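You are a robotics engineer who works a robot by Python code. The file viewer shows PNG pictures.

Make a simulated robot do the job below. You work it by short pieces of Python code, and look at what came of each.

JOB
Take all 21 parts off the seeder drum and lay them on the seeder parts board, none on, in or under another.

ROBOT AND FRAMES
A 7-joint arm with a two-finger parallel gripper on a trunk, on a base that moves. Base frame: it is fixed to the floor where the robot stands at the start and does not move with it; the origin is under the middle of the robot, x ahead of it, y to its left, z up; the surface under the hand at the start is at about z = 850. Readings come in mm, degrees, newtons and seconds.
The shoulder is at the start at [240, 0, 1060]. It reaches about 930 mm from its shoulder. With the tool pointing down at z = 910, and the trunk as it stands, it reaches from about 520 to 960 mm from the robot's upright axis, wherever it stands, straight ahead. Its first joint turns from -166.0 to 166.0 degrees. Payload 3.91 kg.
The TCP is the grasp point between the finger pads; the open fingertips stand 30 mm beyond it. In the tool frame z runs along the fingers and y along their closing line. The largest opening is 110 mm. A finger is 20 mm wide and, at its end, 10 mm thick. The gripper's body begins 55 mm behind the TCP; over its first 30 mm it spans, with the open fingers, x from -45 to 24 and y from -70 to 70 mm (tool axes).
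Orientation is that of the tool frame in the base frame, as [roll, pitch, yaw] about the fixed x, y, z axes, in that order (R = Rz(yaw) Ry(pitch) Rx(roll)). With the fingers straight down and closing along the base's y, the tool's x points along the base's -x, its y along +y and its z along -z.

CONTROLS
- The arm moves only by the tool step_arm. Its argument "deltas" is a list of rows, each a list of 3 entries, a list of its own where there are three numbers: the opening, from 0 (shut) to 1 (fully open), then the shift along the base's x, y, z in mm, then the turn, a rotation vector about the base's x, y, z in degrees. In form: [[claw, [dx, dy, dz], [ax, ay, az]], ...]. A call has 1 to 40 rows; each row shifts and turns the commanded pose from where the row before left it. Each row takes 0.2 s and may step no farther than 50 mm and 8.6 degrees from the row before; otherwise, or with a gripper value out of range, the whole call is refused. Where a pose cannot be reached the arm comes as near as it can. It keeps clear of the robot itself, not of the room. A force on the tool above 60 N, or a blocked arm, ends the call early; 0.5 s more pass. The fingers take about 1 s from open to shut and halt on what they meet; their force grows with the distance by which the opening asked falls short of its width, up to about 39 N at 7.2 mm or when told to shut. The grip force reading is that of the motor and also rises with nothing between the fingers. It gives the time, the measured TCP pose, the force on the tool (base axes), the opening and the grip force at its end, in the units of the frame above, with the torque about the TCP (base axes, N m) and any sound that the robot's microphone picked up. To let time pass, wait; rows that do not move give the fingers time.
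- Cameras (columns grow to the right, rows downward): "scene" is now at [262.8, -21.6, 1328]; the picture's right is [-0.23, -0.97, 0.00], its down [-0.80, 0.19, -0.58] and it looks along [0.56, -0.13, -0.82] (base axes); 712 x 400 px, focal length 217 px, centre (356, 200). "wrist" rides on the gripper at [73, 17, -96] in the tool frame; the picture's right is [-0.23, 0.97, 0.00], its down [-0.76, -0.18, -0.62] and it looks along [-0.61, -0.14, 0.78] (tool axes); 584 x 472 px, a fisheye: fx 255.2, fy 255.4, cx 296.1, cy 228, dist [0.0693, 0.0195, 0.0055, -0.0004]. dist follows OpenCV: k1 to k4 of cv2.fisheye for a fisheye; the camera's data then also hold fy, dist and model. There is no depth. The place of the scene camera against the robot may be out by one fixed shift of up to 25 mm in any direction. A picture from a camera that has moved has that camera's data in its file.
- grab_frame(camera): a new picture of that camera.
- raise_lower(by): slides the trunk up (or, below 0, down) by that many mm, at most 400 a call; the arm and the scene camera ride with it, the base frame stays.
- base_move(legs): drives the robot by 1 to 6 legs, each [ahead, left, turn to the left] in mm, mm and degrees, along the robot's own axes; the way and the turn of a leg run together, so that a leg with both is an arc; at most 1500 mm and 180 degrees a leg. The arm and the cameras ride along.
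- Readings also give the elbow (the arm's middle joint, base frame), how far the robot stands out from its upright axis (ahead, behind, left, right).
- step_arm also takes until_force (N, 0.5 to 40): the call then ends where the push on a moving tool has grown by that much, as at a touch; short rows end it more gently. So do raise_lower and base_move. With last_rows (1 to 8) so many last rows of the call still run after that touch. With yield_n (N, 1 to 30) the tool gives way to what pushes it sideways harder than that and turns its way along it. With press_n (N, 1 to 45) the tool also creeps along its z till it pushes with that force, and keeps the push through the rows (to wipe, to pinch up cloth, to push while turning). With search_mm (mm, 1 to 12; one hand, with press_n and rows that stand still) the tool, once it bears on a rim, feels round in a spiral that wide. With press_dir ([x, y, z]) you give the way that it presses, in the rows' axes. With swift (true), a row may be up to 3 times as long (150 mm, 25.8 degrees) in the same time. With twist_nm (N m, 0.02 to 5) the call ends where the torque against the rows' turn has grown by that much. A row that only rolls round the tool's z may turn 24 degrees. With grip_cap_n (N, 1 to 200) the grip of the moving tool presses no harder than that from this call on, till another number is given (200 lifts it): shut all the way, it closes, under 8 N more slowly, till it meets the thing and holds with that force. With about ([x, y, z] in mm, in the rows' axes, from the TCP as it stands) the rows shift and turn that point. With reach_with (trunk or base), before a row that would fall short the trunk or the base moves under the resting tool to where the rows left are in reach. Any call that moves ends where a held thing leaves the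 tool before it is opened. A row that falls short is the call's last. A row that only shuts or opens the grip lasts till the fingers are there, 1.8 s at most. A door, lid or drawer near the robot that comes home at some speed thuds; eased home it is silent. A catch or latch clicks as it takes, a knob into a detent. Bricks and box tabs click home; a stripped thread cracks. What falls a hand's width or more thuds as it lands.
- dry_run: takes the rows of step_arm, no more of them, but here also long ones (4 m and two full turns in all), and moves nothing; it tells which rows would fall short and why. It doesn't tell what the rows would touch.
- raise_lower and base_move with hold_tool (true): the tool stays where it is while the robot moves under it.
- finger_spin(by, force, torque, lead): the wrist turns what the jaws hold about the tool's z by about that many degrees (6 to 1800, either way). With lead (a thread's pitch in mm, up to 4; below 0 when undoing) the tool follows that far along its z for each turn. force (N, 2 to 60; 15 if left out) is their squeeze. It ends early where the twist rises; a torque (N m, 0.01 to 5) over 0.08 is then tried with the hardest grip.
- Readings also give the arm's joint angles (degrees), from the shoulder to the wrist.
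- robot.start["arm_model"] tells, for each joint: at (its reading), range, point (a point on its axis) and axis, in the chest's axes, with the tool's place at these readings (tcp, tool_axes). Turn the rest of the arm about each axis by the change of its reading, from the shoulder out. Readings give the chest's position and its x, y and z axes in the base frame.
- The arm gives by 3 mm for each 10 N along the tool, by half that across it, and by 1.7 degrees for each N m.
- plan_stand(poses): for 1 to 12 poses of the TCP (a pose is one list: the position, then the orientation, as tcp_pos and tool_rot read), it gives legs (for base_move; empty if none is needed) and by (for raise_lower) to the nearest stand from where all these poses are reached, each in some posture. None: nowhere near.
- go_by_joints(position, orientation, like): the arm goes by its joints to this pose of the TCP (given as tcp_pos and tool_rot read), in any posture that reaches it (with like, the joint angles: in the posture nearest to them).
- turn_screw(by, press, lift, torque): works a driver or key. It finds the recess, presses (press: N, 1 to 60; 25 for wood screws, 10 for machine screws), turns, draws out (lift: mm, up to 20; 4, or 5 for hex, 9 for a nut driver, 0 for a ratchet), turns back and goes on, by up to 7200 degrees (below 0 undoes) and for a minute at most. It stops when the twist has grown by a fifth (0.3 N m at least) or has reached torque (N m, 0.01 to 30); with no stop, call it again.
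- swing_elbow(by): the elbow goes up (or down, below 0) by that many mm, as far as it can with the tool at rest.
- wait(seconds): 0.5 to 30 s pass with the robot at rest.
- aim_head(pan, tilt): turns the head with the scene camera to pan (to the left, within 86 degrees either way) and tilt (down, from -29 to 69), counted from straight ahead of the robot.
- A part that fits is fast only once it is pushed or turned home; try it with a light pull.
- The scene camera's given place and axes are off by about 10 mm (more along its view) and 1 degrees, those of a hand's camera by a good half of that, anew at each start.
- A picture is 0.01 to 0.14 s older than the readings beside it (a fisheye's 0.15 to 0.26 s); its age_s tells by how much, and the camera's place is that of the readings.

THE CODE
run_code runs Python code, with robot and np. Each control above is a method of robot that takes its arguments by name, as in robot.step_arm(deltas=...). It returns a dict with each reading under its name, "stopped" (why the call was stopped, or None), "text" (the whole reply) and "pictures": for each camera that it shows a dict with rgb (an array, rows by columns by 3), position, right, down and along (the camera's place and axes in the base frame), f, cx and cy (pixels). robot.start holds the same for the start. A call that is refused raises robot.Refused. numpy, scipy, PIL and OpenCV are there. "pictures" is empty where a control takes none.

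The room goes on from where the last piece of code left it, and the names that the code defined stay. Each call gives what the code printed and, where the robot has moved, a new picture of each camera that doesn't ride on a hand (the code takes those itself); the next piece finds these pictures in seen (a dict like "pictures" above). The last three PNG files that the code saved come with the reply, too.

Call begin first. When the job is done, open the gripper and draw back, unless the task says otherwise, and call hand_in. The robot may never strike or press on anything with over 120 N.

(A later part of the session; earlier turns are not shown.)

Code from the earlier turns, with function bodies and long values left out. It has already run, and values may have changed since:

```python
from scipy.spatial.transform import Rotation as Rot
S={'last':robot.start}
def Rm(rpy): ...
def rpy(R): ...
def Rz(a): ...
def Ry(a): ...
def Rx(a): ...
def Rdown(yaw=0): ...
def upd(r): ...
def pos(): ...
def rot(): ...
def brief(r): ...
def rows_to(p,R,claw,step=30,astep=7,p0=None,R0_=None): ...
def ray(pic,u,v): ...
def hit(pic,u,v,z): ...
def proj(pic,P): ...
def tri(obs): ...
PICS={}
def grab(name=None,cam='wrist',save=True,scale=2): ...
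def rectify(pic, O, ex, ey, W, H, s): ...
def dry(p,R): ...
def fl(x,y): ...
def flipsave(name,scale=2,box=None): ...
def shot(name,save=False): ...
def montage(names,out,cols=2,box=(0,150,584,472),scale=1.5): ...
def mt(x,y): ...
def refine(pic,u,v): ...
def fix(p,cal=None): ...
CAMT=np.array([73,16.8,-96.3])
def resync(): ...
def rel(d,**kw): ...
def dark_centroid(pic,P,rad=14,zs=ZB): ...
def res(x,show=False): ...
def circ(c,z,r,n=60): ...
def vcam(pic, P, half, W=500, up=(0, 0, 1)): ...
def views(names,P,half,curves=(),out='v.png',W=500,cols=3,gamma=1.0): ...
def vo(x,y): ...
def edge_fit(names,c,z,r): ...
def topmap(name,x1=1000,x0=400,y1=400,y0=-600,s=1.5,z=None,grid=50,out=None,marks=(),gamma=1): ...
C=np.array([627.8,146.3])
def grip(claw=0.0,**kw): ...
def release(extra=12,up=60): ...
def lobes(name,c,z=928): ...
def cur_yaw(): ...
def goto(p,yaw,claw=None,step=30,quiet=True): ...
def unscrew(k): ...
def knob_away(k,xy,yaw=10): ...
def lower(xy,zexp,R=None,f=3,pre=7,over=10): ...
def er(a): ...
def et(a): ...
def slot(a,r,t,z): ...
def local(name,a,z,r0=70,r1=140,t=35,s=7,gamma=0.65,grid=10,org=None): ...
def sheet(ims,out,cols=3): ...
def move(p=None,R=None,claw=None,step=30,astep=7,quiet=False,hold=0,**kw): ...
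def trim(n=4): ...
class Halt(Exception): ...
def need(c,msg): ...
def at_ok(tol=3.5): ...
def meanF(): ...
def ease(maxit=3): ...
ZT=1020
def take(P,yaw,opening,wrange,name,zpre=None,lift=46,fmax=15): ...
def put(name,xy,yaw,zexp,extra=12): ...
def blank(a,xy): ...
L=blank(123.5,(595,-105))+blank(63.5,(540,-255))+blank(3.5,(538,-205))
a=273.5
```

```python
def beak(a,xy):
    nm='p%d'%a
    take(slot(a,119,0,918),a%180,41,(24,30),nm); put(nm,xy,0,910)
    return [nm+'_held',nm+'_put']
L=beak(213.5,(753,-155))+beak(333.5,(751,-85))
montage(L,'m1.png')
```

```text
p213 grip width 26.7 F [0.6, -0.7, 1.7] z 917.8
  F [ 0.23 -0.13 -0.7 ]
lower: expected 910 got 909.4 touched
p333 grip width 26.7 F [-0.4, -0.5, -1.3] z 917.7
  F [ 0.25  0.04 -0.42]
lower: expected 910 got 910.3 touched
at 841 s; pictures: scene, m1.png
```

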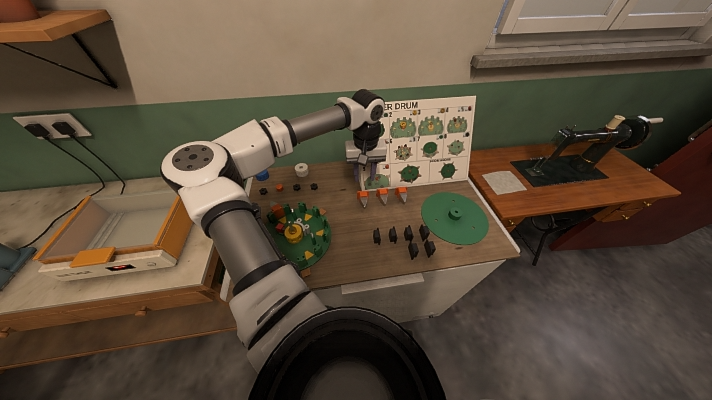

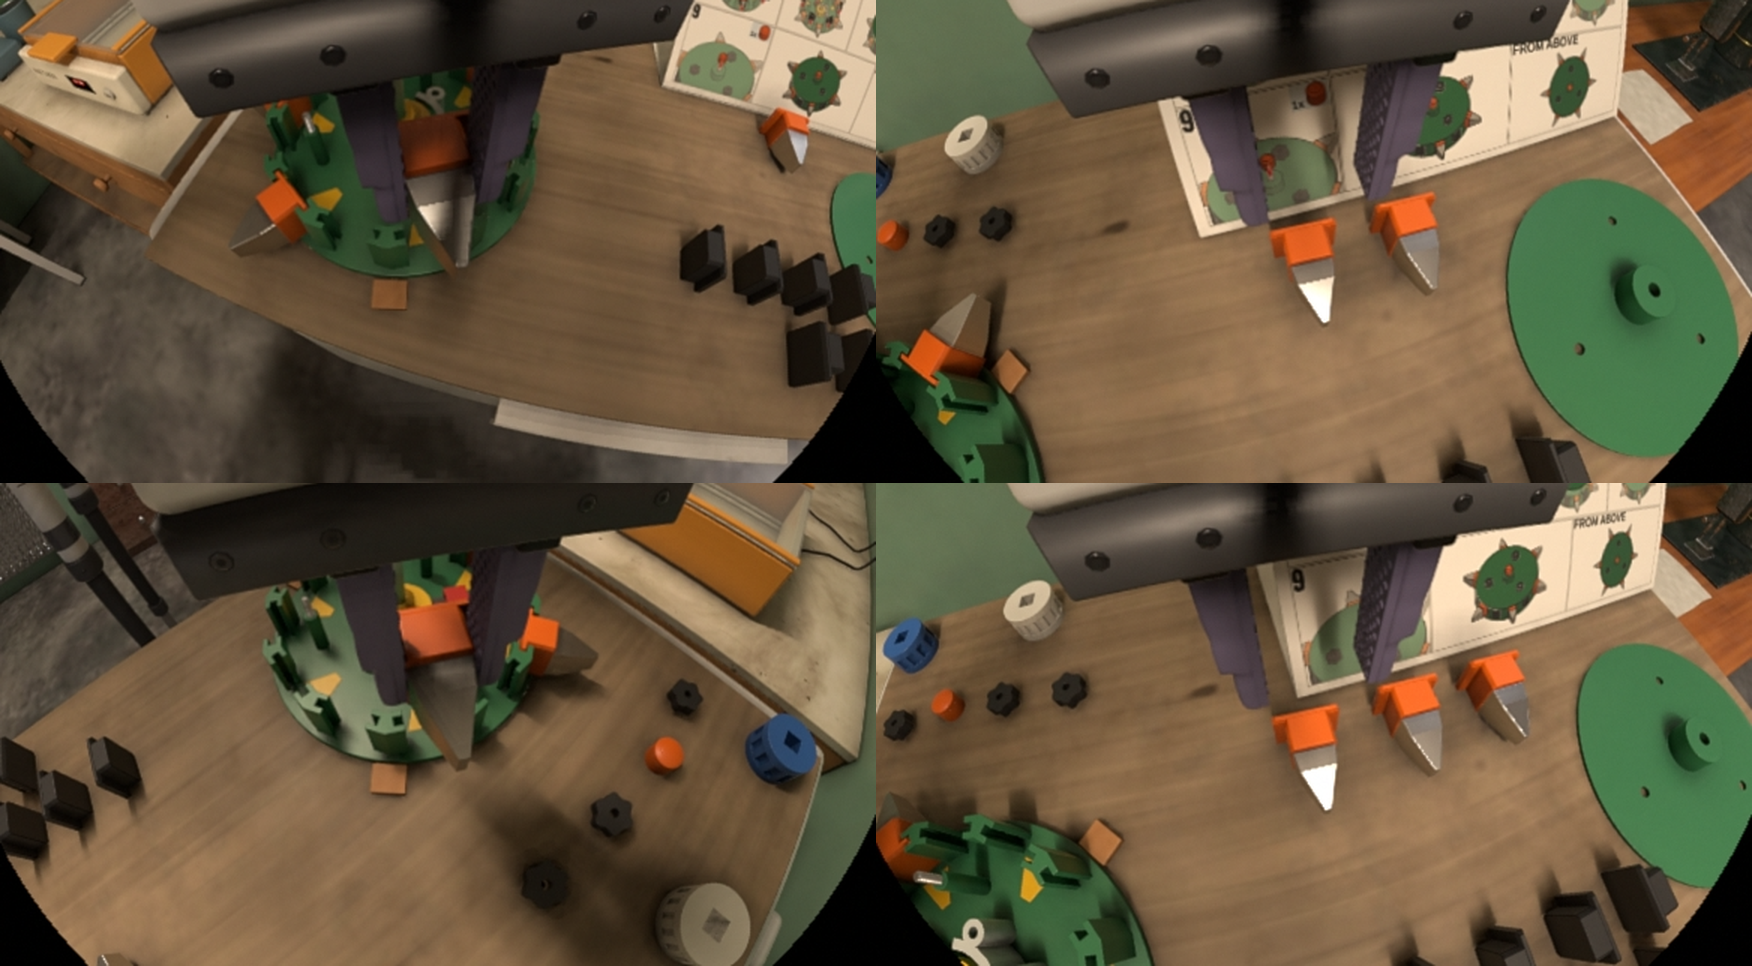

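```python
L=beak(33.5,(660,-192))+beak(93.5,(660,-121))+beak(153.5,(660,-50))
montage(L,'m1.png')
```

```text
p33 grip width 26.6 F [1.2, -2.8, 0.8] z 914.5
  F [ 0.59 -0.01 -0.78]
lower: expected 910 got 908.9 touched
p93 grip width 27.0 F [0.6, 0.9, 0.9] z 917.4
  F [-0.06  0.11 -0.28]
lower: expected 910 got 908.1 touched
Traceback (most recent call last):
  File "code50", line 4, in beak
    take(slot(a,119,0,918),a%180,41,(24,30),nm); put(nm,xy,0,910)
    ~~~~^^^^^^^^^^^^^^^^^^^^^^^^^^^^^^^^^^^^^^^
  File "code46", line 22, in take
    move([P[0],P[1],zpre],step=12,quiet=True,hold=2); at_ok()
                                                      ~~~~~^^
  File "code46", line 7, in at_ok
    need(np.linalg.norm(e)<tol and ang<1.5,'pose off %s %.1f'%(np.round(e,1),ang))
    ~~~~^^^^^^^^^^^^^^^^^^^^^^^^^^^^^^^^^^^^^^^^^^^^^^^^^^^^^^^^^^^^^^^^^^^^^^^^^^
  File "code46", line 4, in need
    if not c: raise Halt(msg)
              ^^^^^^^^^^^^^^^
Halt: pose off [-4.   2.5 -0.1] 0.4
at 911 s; pictures: scene
```

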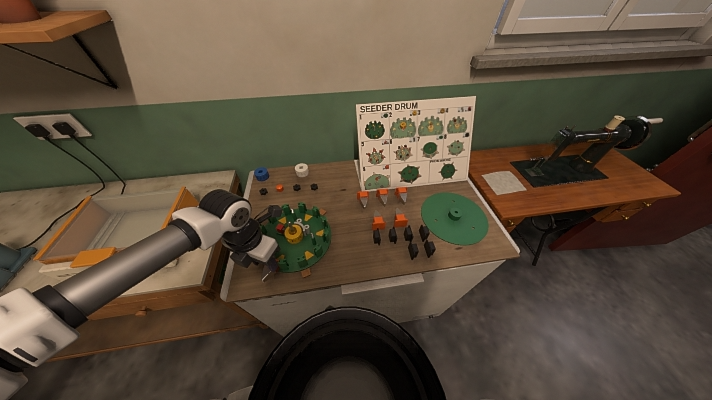

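```python
print(S['last']['text']); print(S['cp'])
shot('n0',True); brief(S['last']); print(PICS['n0']['raw']['position']-PICS['n0']['R']@CAMT)
print(robot.dry_run(deltas=[[S['claw'],[0,0,-9],[0,0,0]]]*3)['text'])
trim()
montage(['p33_held','p33_put','p93_held','p93_put'],'m1.png')
```

```text
time_s: 911.3
tcp_pos: [517.3, 201.9, 944.9]
tool_rot: [-179.9, -0.2, -26.2]
contact_force: [-0.1, -0.3, -0.1]
mean force: [0.57, 0.07, -0.12]
ft_torque: [0.0, 0.01, 0.0]
width: 40.8
finger_force: 0.0
joint angles: [-101.8, 104.9, 98.6, 134.5, 85.2, 73.3, -4.6]
elbow: [201.7, 348.6, 1250.7]
joints allow a turn about the tool's z of: [170.0, -160.0]
trunk travel left (down, up): [-676.0, 7.0]
robot x, y, heading: [1.4, -0.5, 0.2]
stands out: [602.0, 340.0, 421.0, 340.0]
chest position: [139.7, 0.3, 1163.3]
chest axes: [[1.0, 0.0, 0.0], [0.0, 1.0, 0.0], [0.0, 0.0, 1.0]]
head pan, tilt: [-5.1, 50.0]
[521.30281097 199.39753976 945.        ]
t 911.9 pos [517.3, 201.9, 945.1] rot [-179.9, -0.2, -26.2] F [0.1, -0.1, -0.8] T [-0.03, 0.0, 0.03] w 40.8 ff 0.0 stop None q [-101.9, 105.0, 98.6, 134.5, 85.2, 73.3, -4.6]
   >> mean force: [0.05, -0.07, 0.22]
[519.09355211 202.6060887  945.27523715]
every row is in reach
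trim [-2.55  2.13  0.83] [ 0.02 -0.23  0.3 ]
at 915 s; pictures: scene, n0.png, m1.png
```

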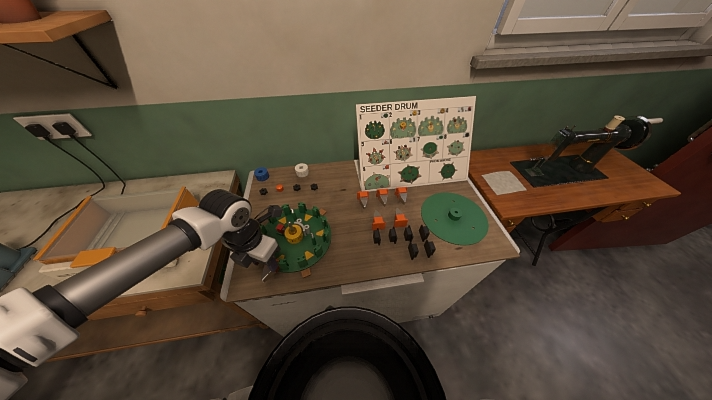

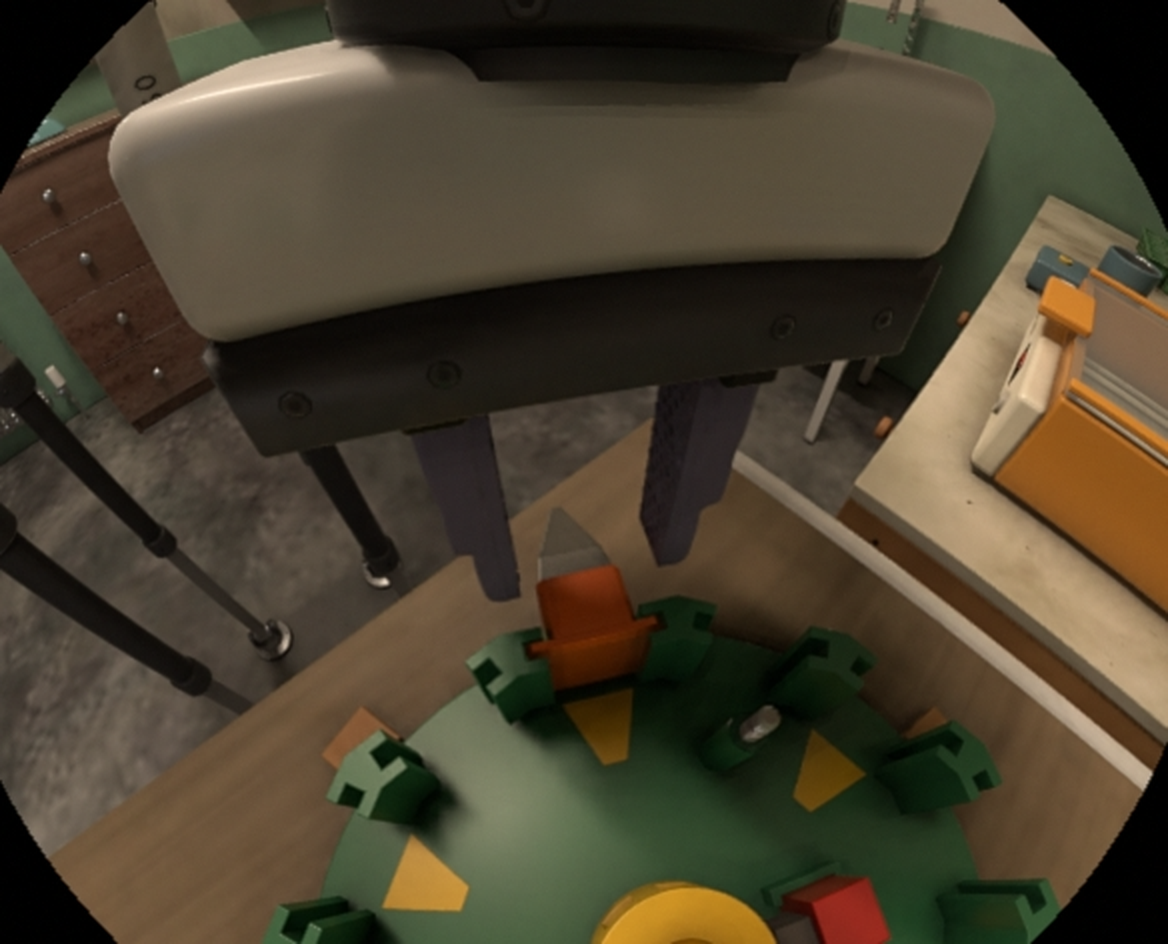

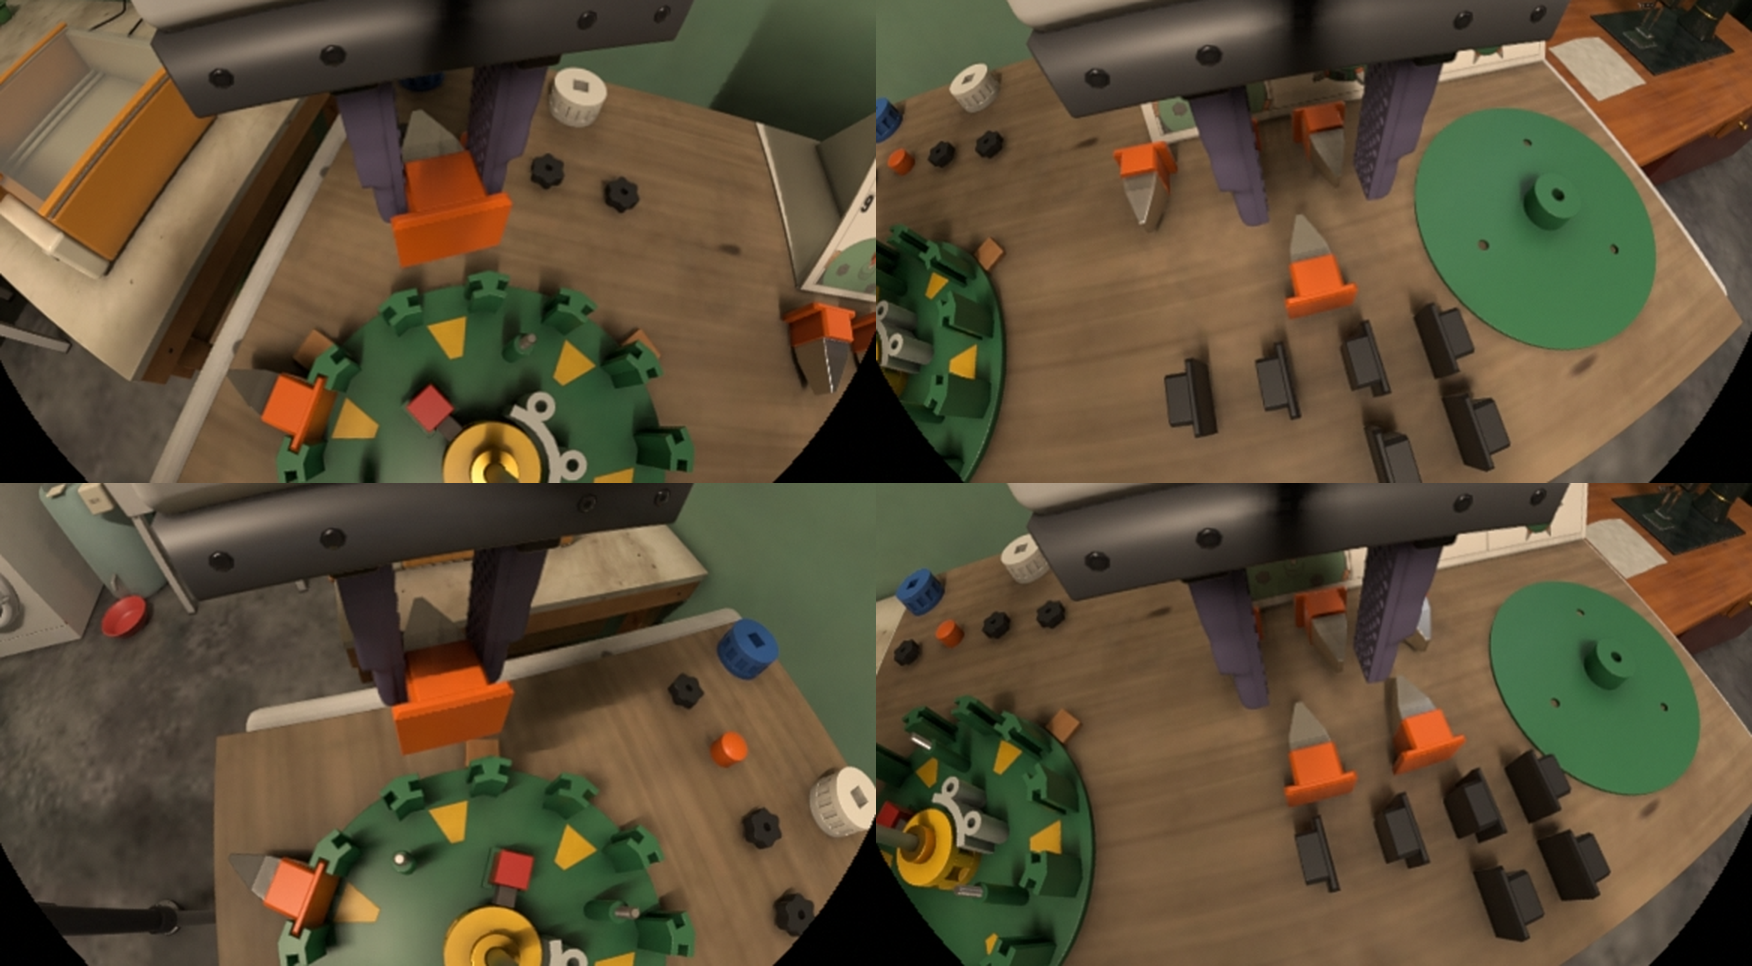

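```python
S['cp']=S['cp']+np.array([-2.5,2.1,0.5]); S['cR']=Rot.from_rotvec([0,-0.15,0.2],degrees=True).as_matrix()@S['cR']
L=beak(153.5,(660,-50))
goto([C[0]+10,C[1],1000],0,claw=1.0); e,rv=trim(); shot('o0')
montage(L,'m1.png')
I=['o0','j0','j2','j3','j4','j7']
sheet([local(n,0,900,r0=-50,r1=60,t=65,s=4.5) for n in I],'v.png')
```

```text
p153 grip width 27.1 F [-1.5, -2.9, 0.7] z 916.3
  F [-0.13  0.06 -0.46]
lower: expected 910 got 910.0 touched
trim [-1.8   0.32  0.18] [-0.1  -0.05 -0.1 ]
at 951 s; pictures: scene, m1.png, v.png
```

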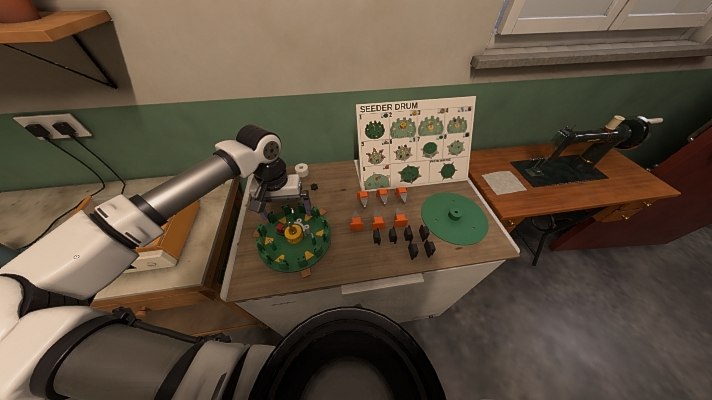

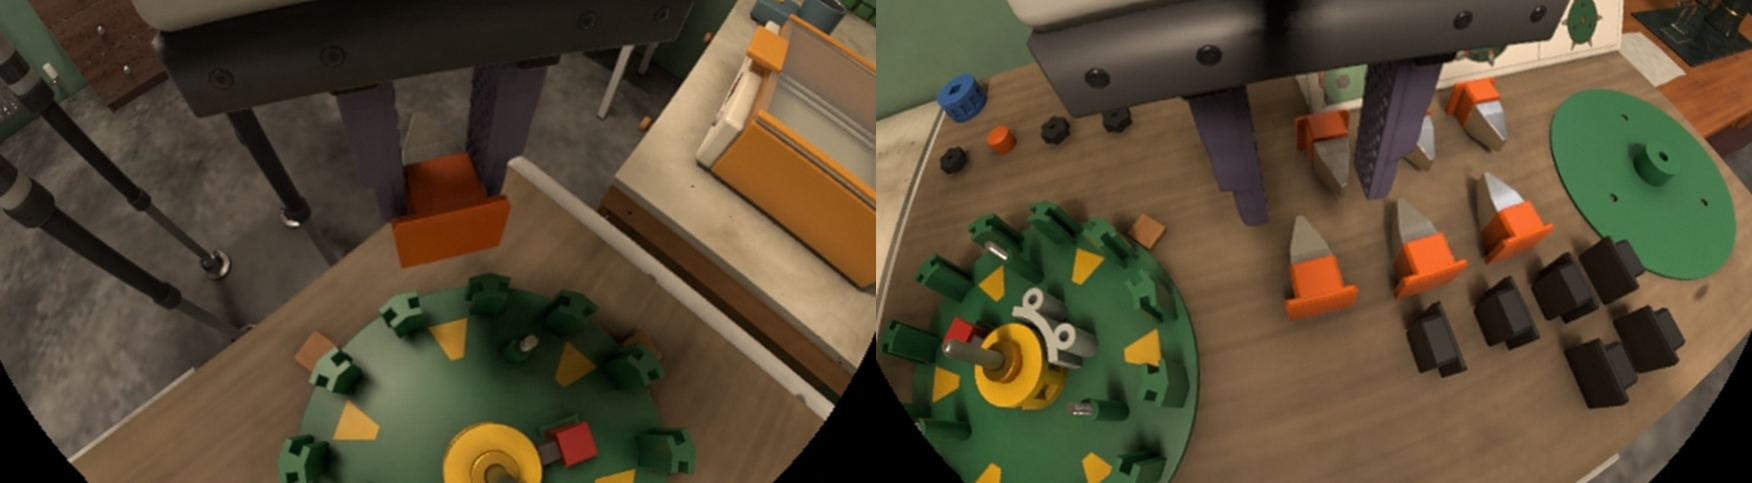

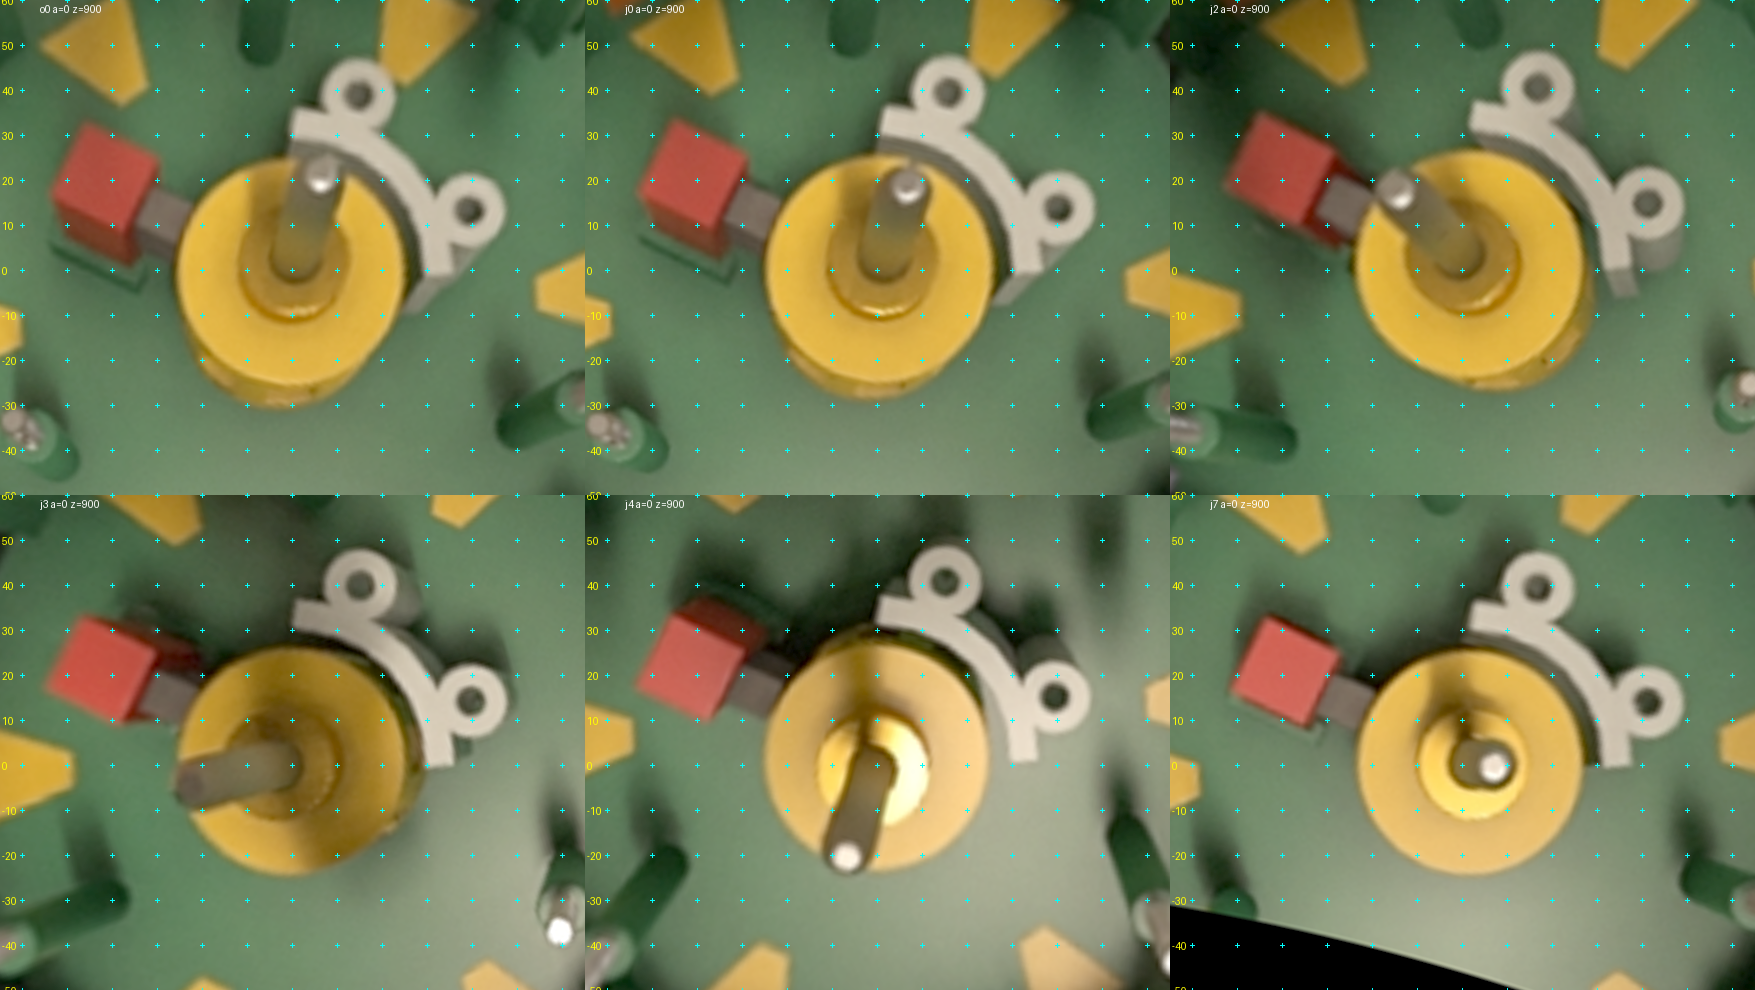

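```python
S['cp']=S['cp']+e*0.8
q=PICS['g5']; t0=q['raw']['position']-q['R']@CAMT
for xy in [(521,597),(490,595),(478,556),(457,553),(415,432),(497,417),(688,560),(702,510),(722,502),(755,385)]:
    o,d=ray(q,*fl(*xy)); o=q['R'].T@(o-t0); d=q['R'].T@d; print(xy,np.round(o+d*(10-o[0])/d[0],1))
goto([C[0]-35,C[1]+20,990],-15); shot('o1')
goto([C[0]+10,C[1]-35,990],100); shot('o2')
goto([C[0]+40,C[1],990],160); shot('o3')
PB=slot(63.5,46,0,901)
def rect(a,r0,r1,t,z): return np.array([slot(a,r0,t,z),slot(a,r1,t,z),slot(a,r1,-t,z),slot(a,r0,-t,z),slot(a,r0,t,z)])
G=[circ(slot(-20,42.5,0,0),898,8),circ(slot(-70,42.5,0,0),898,8)]
views(['o1','o2','o3','m1'],[*C,890],70,[rect(63.5,37,55,9,901),rect(63.5,37,55,9,880),circ(C,898,25),circ(C,906,12)]+G,W=800,cols=2,gamma=0.55)
```

```text
(521, 597) [10.  21.2 32.3]
(490, 595) [10.  29.8 27.2]
(478, 556) [10.  29.6  5.2]
(457, 553) [10.  34.5  2. ]
(415, 432) [ 10.   34.2 -40.4]
(497, 417) [ 10.   18.7 -40.3]
(688, 560) [ 10.  -31.8  32.1]
(702, 510) [ 10.  -31.1   5.3]
(722, 502) [ 10.  -36.7   3.5]
(755, 385) [ 10.  -35.1 -37.9]
at 959 s; pictures: scene, v.png
```

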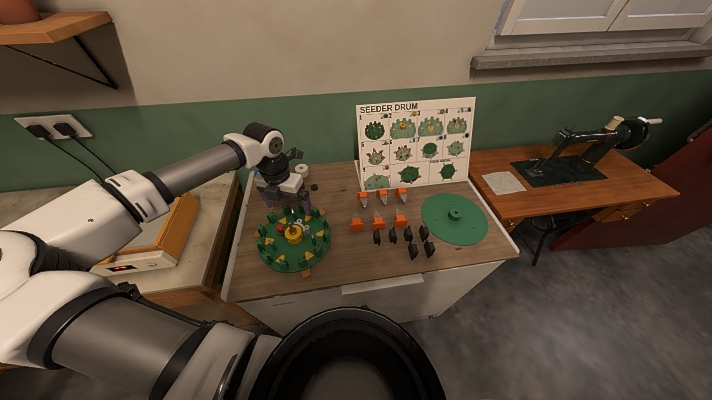

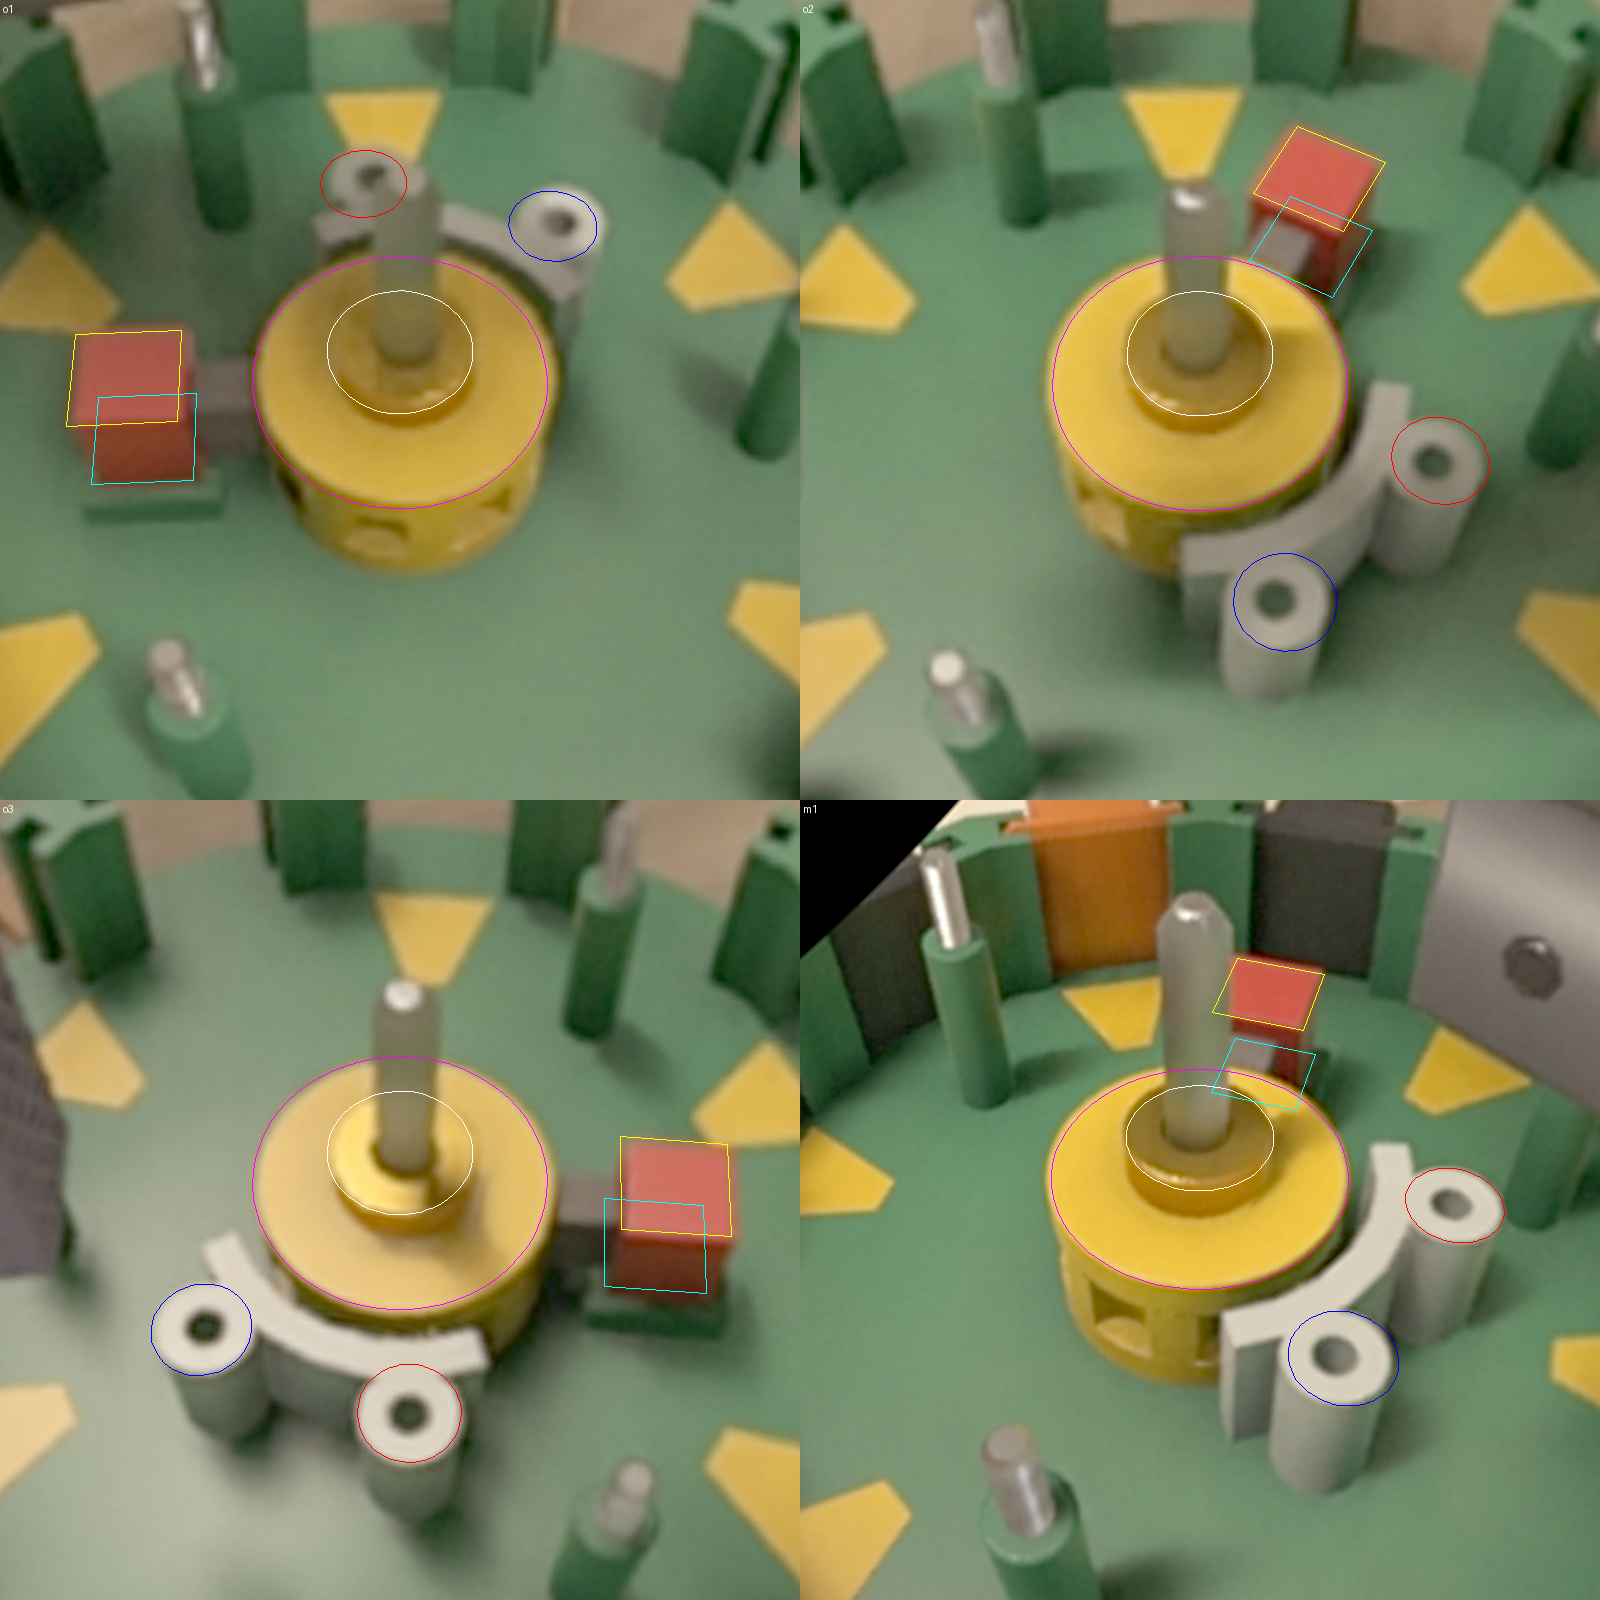

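```python
def retrim():
    e,rv=trim(); S['cp']=S['cp']+0.85*e; S['cR']=Rot.from_rotvec(0.7*rv,degrees=True).as_matrix()@S['cR']
P=slot(63.5,46.5,0,914)
goto([P[0],P[1],1010],63.5,claw=31/110); retrim()
take(P,63.5,31,(15,21),'brush',lift=40)
flipsave('brush_held')
```

```text
trim [-0.1   0.44 -1.43] [ 0.04  0.09 -0.1 ]
brush grip width 16.7 F [-0.5, 0.7, 0.2] z 913.6
  F [-0.07 -0.23 -0.1 ]
at 978 s; pictures: scene, brush_held.png
```

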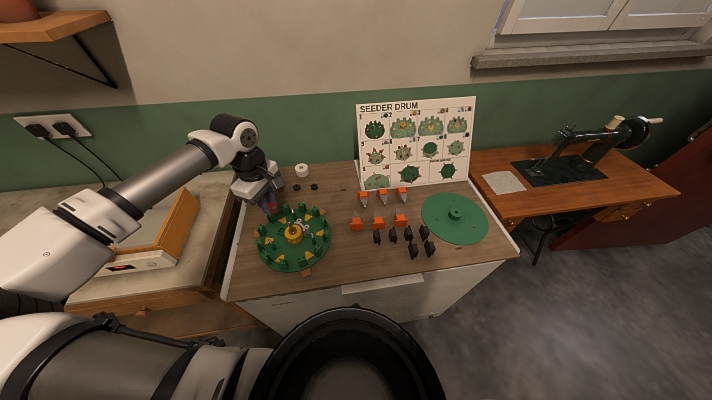

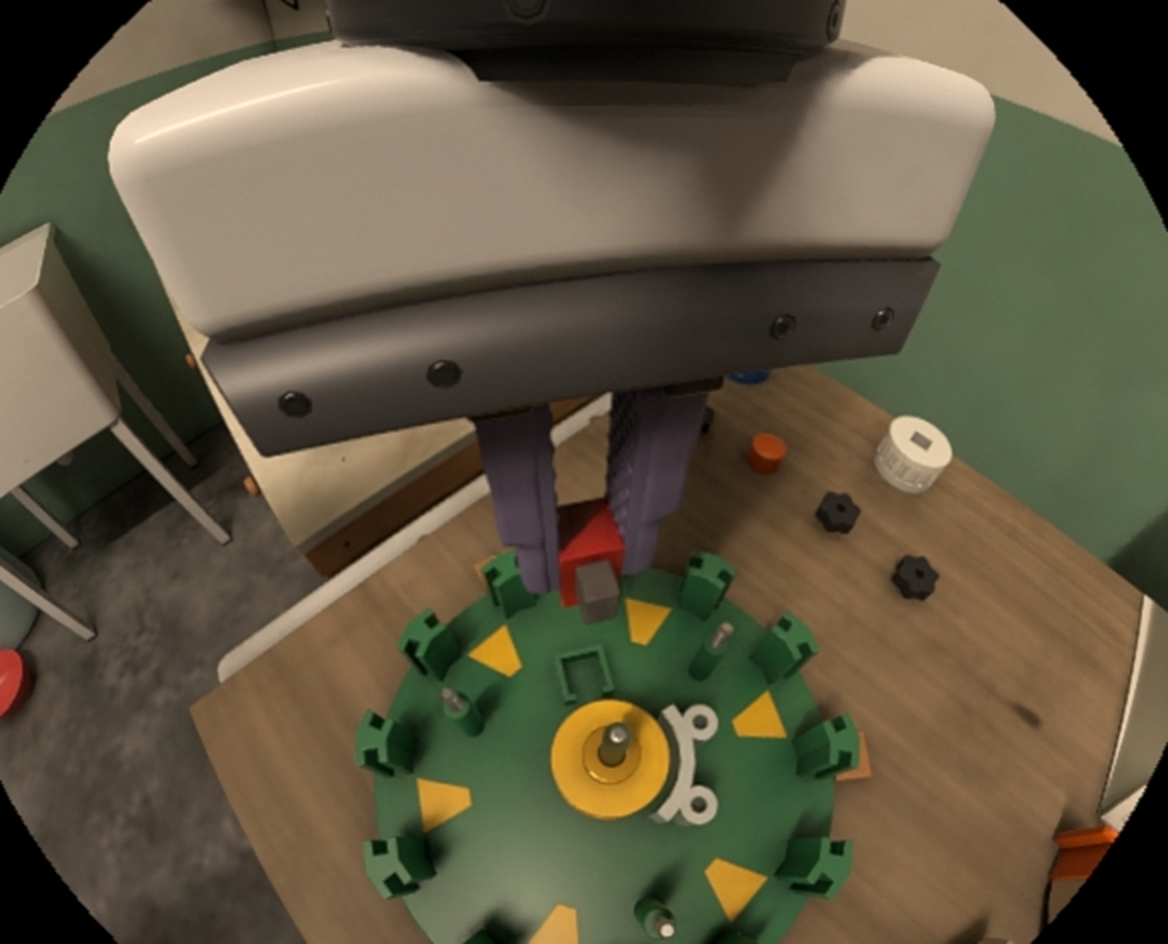

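```python
put('brush',(538,-150),0,906); flipsave('brush_put')
P=slot(-45,32.5,0,913)
goto([P[0],P[1],1010],135,claw=60/110); retrim()
move([P[0],P[1],1000],Rdown(135),quiet=True)
move([P[0],P[1],962],step=12,quiet=True)
r=move([P[0],P[1],934],step=4,until_force=4)
shot('q0',True)
```

```text
lower: expected 906 got 904.9 touched
trim [-1.83  1.21  0.18] [ 0.23 -0.34 -0.1 ]
t 1002.0 pos [649.5, 124.2, 934.6] rot [179.7, 0.1, -45.1] F [0.3, -0.1, -0.8] T [-0.01, -0.01, -0.03] w 60.0 ff 0.1 stop None q [-74.3, 103.8, 101.2, 118.2, 82.4, 73.9, 3.7]
   >> joints allow a turn about the tool's z of: [170.0, -180.0]
at 1003 s; pictures: scene, brush_put.png, q0.png
```

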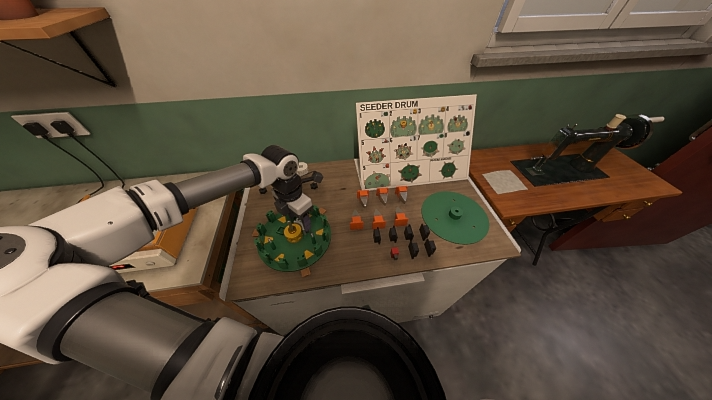

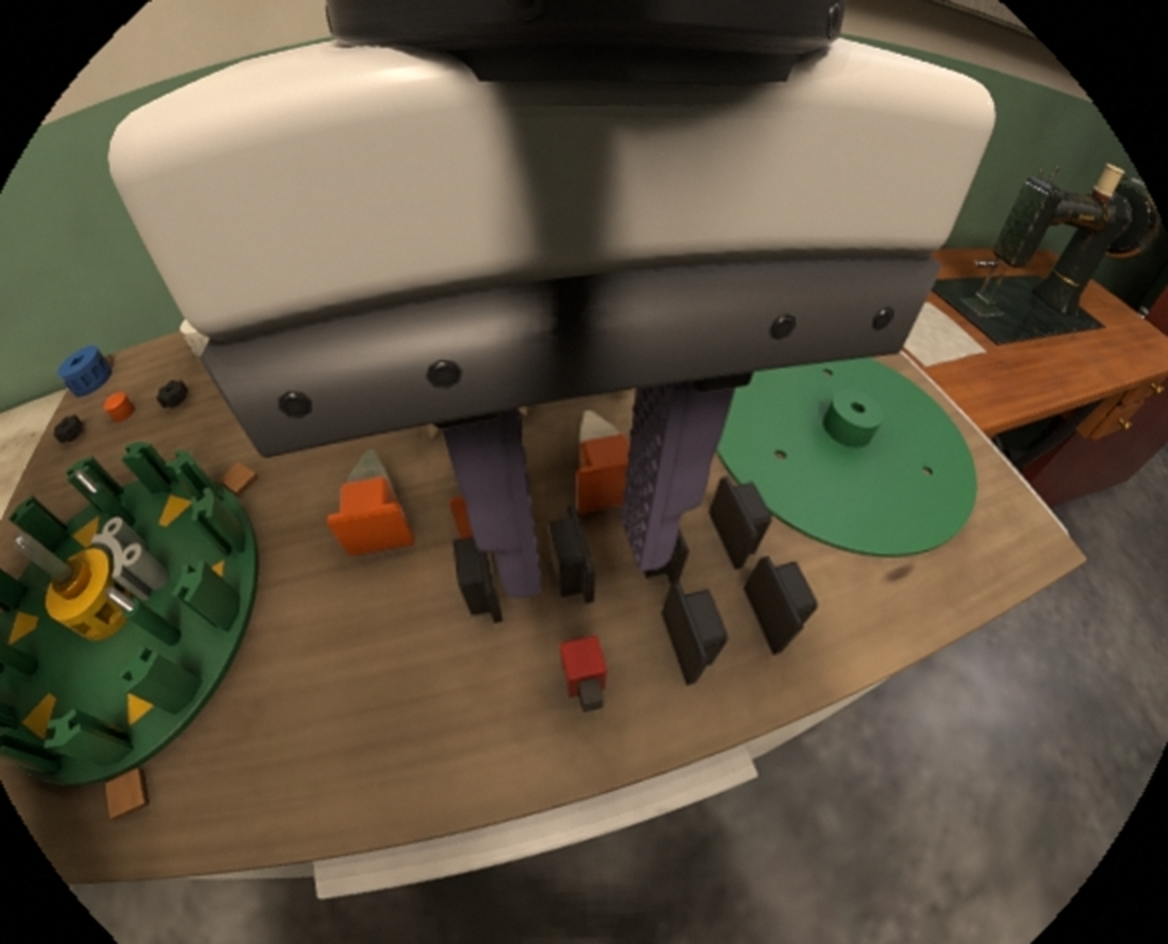

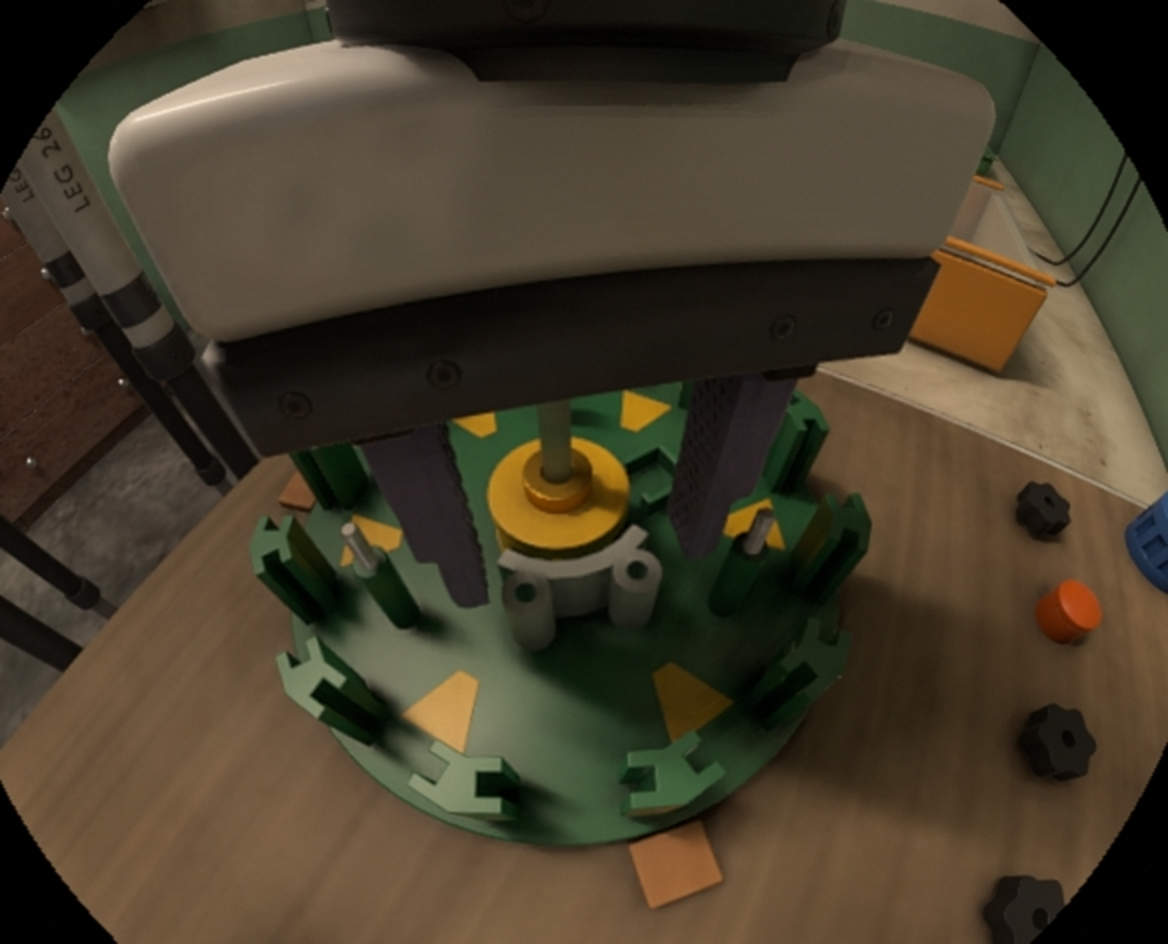

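```python
q=PICS['q0']; t0=(q['raw']['position']-q['R']@CAMT)
ra,rb=hit(q,*fl(526,592),898),hit(q,*fl(636,569),898)
print(ra,rb,np.degrees(np.arctan2(*(rb-ra)[1::-1])),'mid in tool',q['R'].T@((ra+rb)/2-t0))
off=q['R'].T@((ra+rb)/2-t0)
d=q['R']@np.array([0,np.clip(off[1],-2,2),0]); rel([d[0],d[1],0],quiet=True)
r=move([S['cp'][0],S['cp'][1],913],step=3,until_force=4)
need(not r['stopped'],'touch')
r=grip(0.0); print(ease())
r=rel([0,0,10],step=1.5,until_force=15)
shot('q1',True); brief(S['last'])
```

```text
[641.45397973 106.97785759 898.        ] [666.63575309 131.69017334 898.        ] 44.46091519202938 mid in tool [ 7.33070431  1.81110435 36.25337234]
t 1004.8 pos [649.9, 123.2, 913.0] rot [179.7, 0.2, -45.1] F [-1.3, 0.4, -0.1] T [0.01, 0.0, 0.02] w 60.0 ff 0.0 stop None q [-73.6, 102.3, 103.6, 118.3, 84.9, 72.4, 2.8]
   >> joints allow a turn about the tool's z of: [170.0, -180.0]
t 1006.2 pos [649.8, 123.1, 913.1] rot [179.7, 0.1, -45.0] F [0.4, -0.1, 0.2] T [0.02, 0.03, 0.0] w 50.1 ff 39.4 stop None q [-73.6, 102.3, 103.6, 118.3, 84.9, 72.4, 2.8]
   >> mean force: [-0.14, 0.01, 0.19]
   >> joints allow a turn about the tool's z of: [170.0, -180.0]
[0.1  0.14 0.07]
t 1008.5 pos [648.4, 122.7, 922.9] rot [179.8, 0.1, -45.2] F [0.3, -0.2, -0.3] T [-0.03, 0.03, 0.01] w 50.1 ff 38.5 stop None q [-73.9, 103.0, 102.6, 118.4, 83.8, 73.0, 3.1]
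   >> joints allow a turn about the tool's z of: [170.0, -180.0]
t 1009.1 pos [648.4, 122.7, 922.9] rot [179.7, 0.1, -45.0] F [1.1, -0.2, -0.3] T [-0.04, 0.01, 0.01] w 50.1 ff 38.6 stop None q [-73.9, 103.0, 102.6, 118.4, 83.8, 73.0, 3.1]
   >> mean force: [-0.04, -0.06, -0.52]
at 1009 s; pictures: scene, q1.png
```

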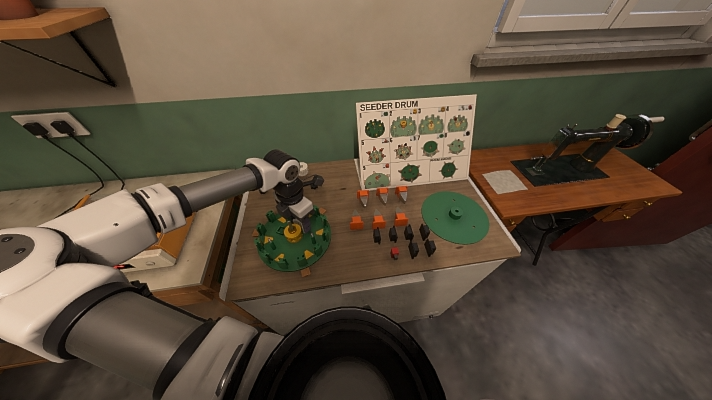

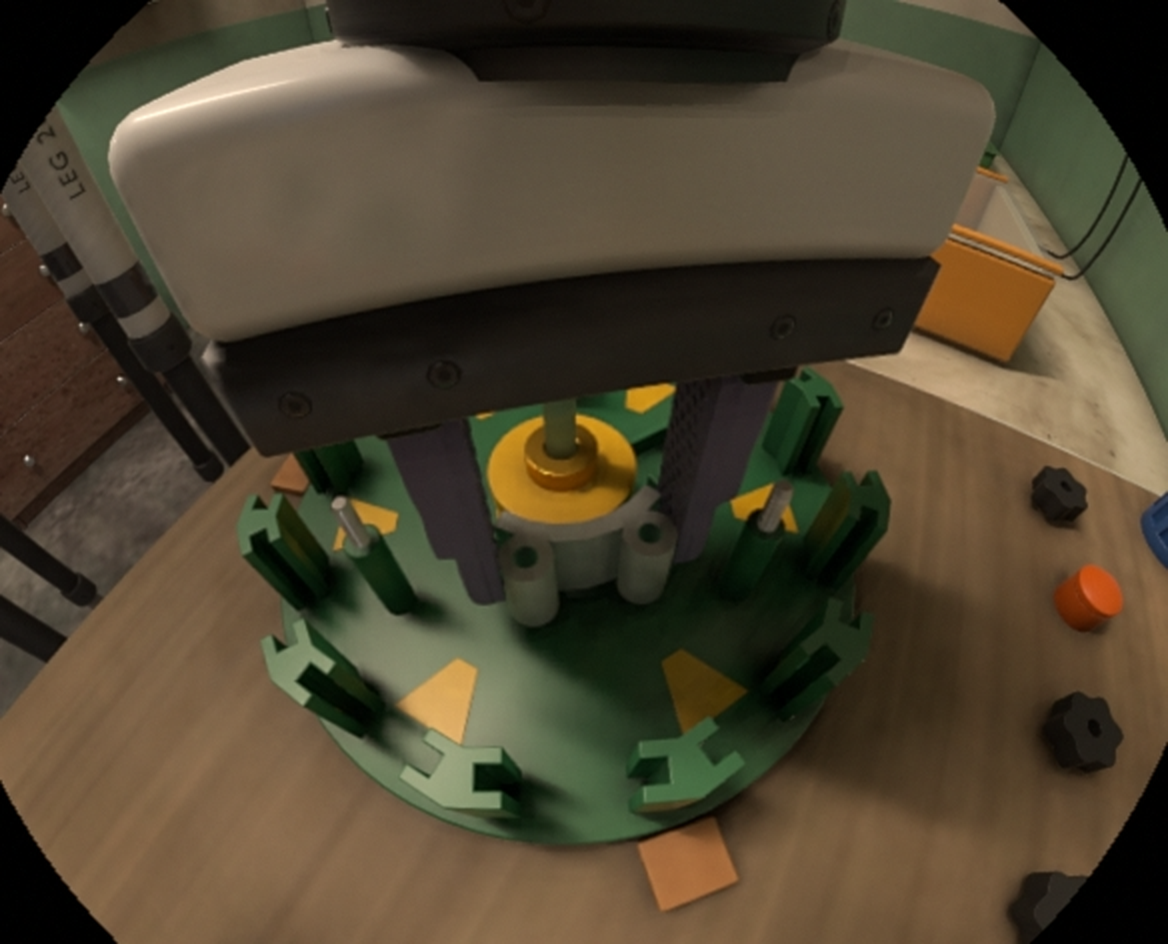

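```python
r=rel([0,0,30],step=3,until_force=10,quiet=True); need(not r['stopped'],'resists')
move([S['cp'][0],S['cp'][1],ZT],step=15,quiet=True); shot('guide_held')
put('guide',(535,-70),0,905)
goto([*C,1010],45,claw=38/110); retrim()
move([*C,1000],Rdown(45),quiet=True)
move([*C,965],step=12,quiet=True)
r=move([*C,945],step=4,until_force=4)
shot('r0',True)
montage(['guide_held','guide_put'],'m1.png')
```

```text
lower: expected 905 got 906.5 touched
trim [ 0.18  1.12 -1.7 ] [0.07 0.28 0.1 ]
t 1035.4 pos [628.9, 146.4, 945.9] rot [-179.9, 0.2, -134.8] F [-0.8, -0.4, 0.1] T [0.01, 0.01, 0.01] w 38.0 ff 0.1 stop None q [-81.1, 95.8, 94.3, 121.5, 87.4, 83.0, 94.8]
   >> joints allow a turn about the tool's z of: [70.0, -270.0]
at 1036 s; pictures: scene, r0.png, m1.png
```

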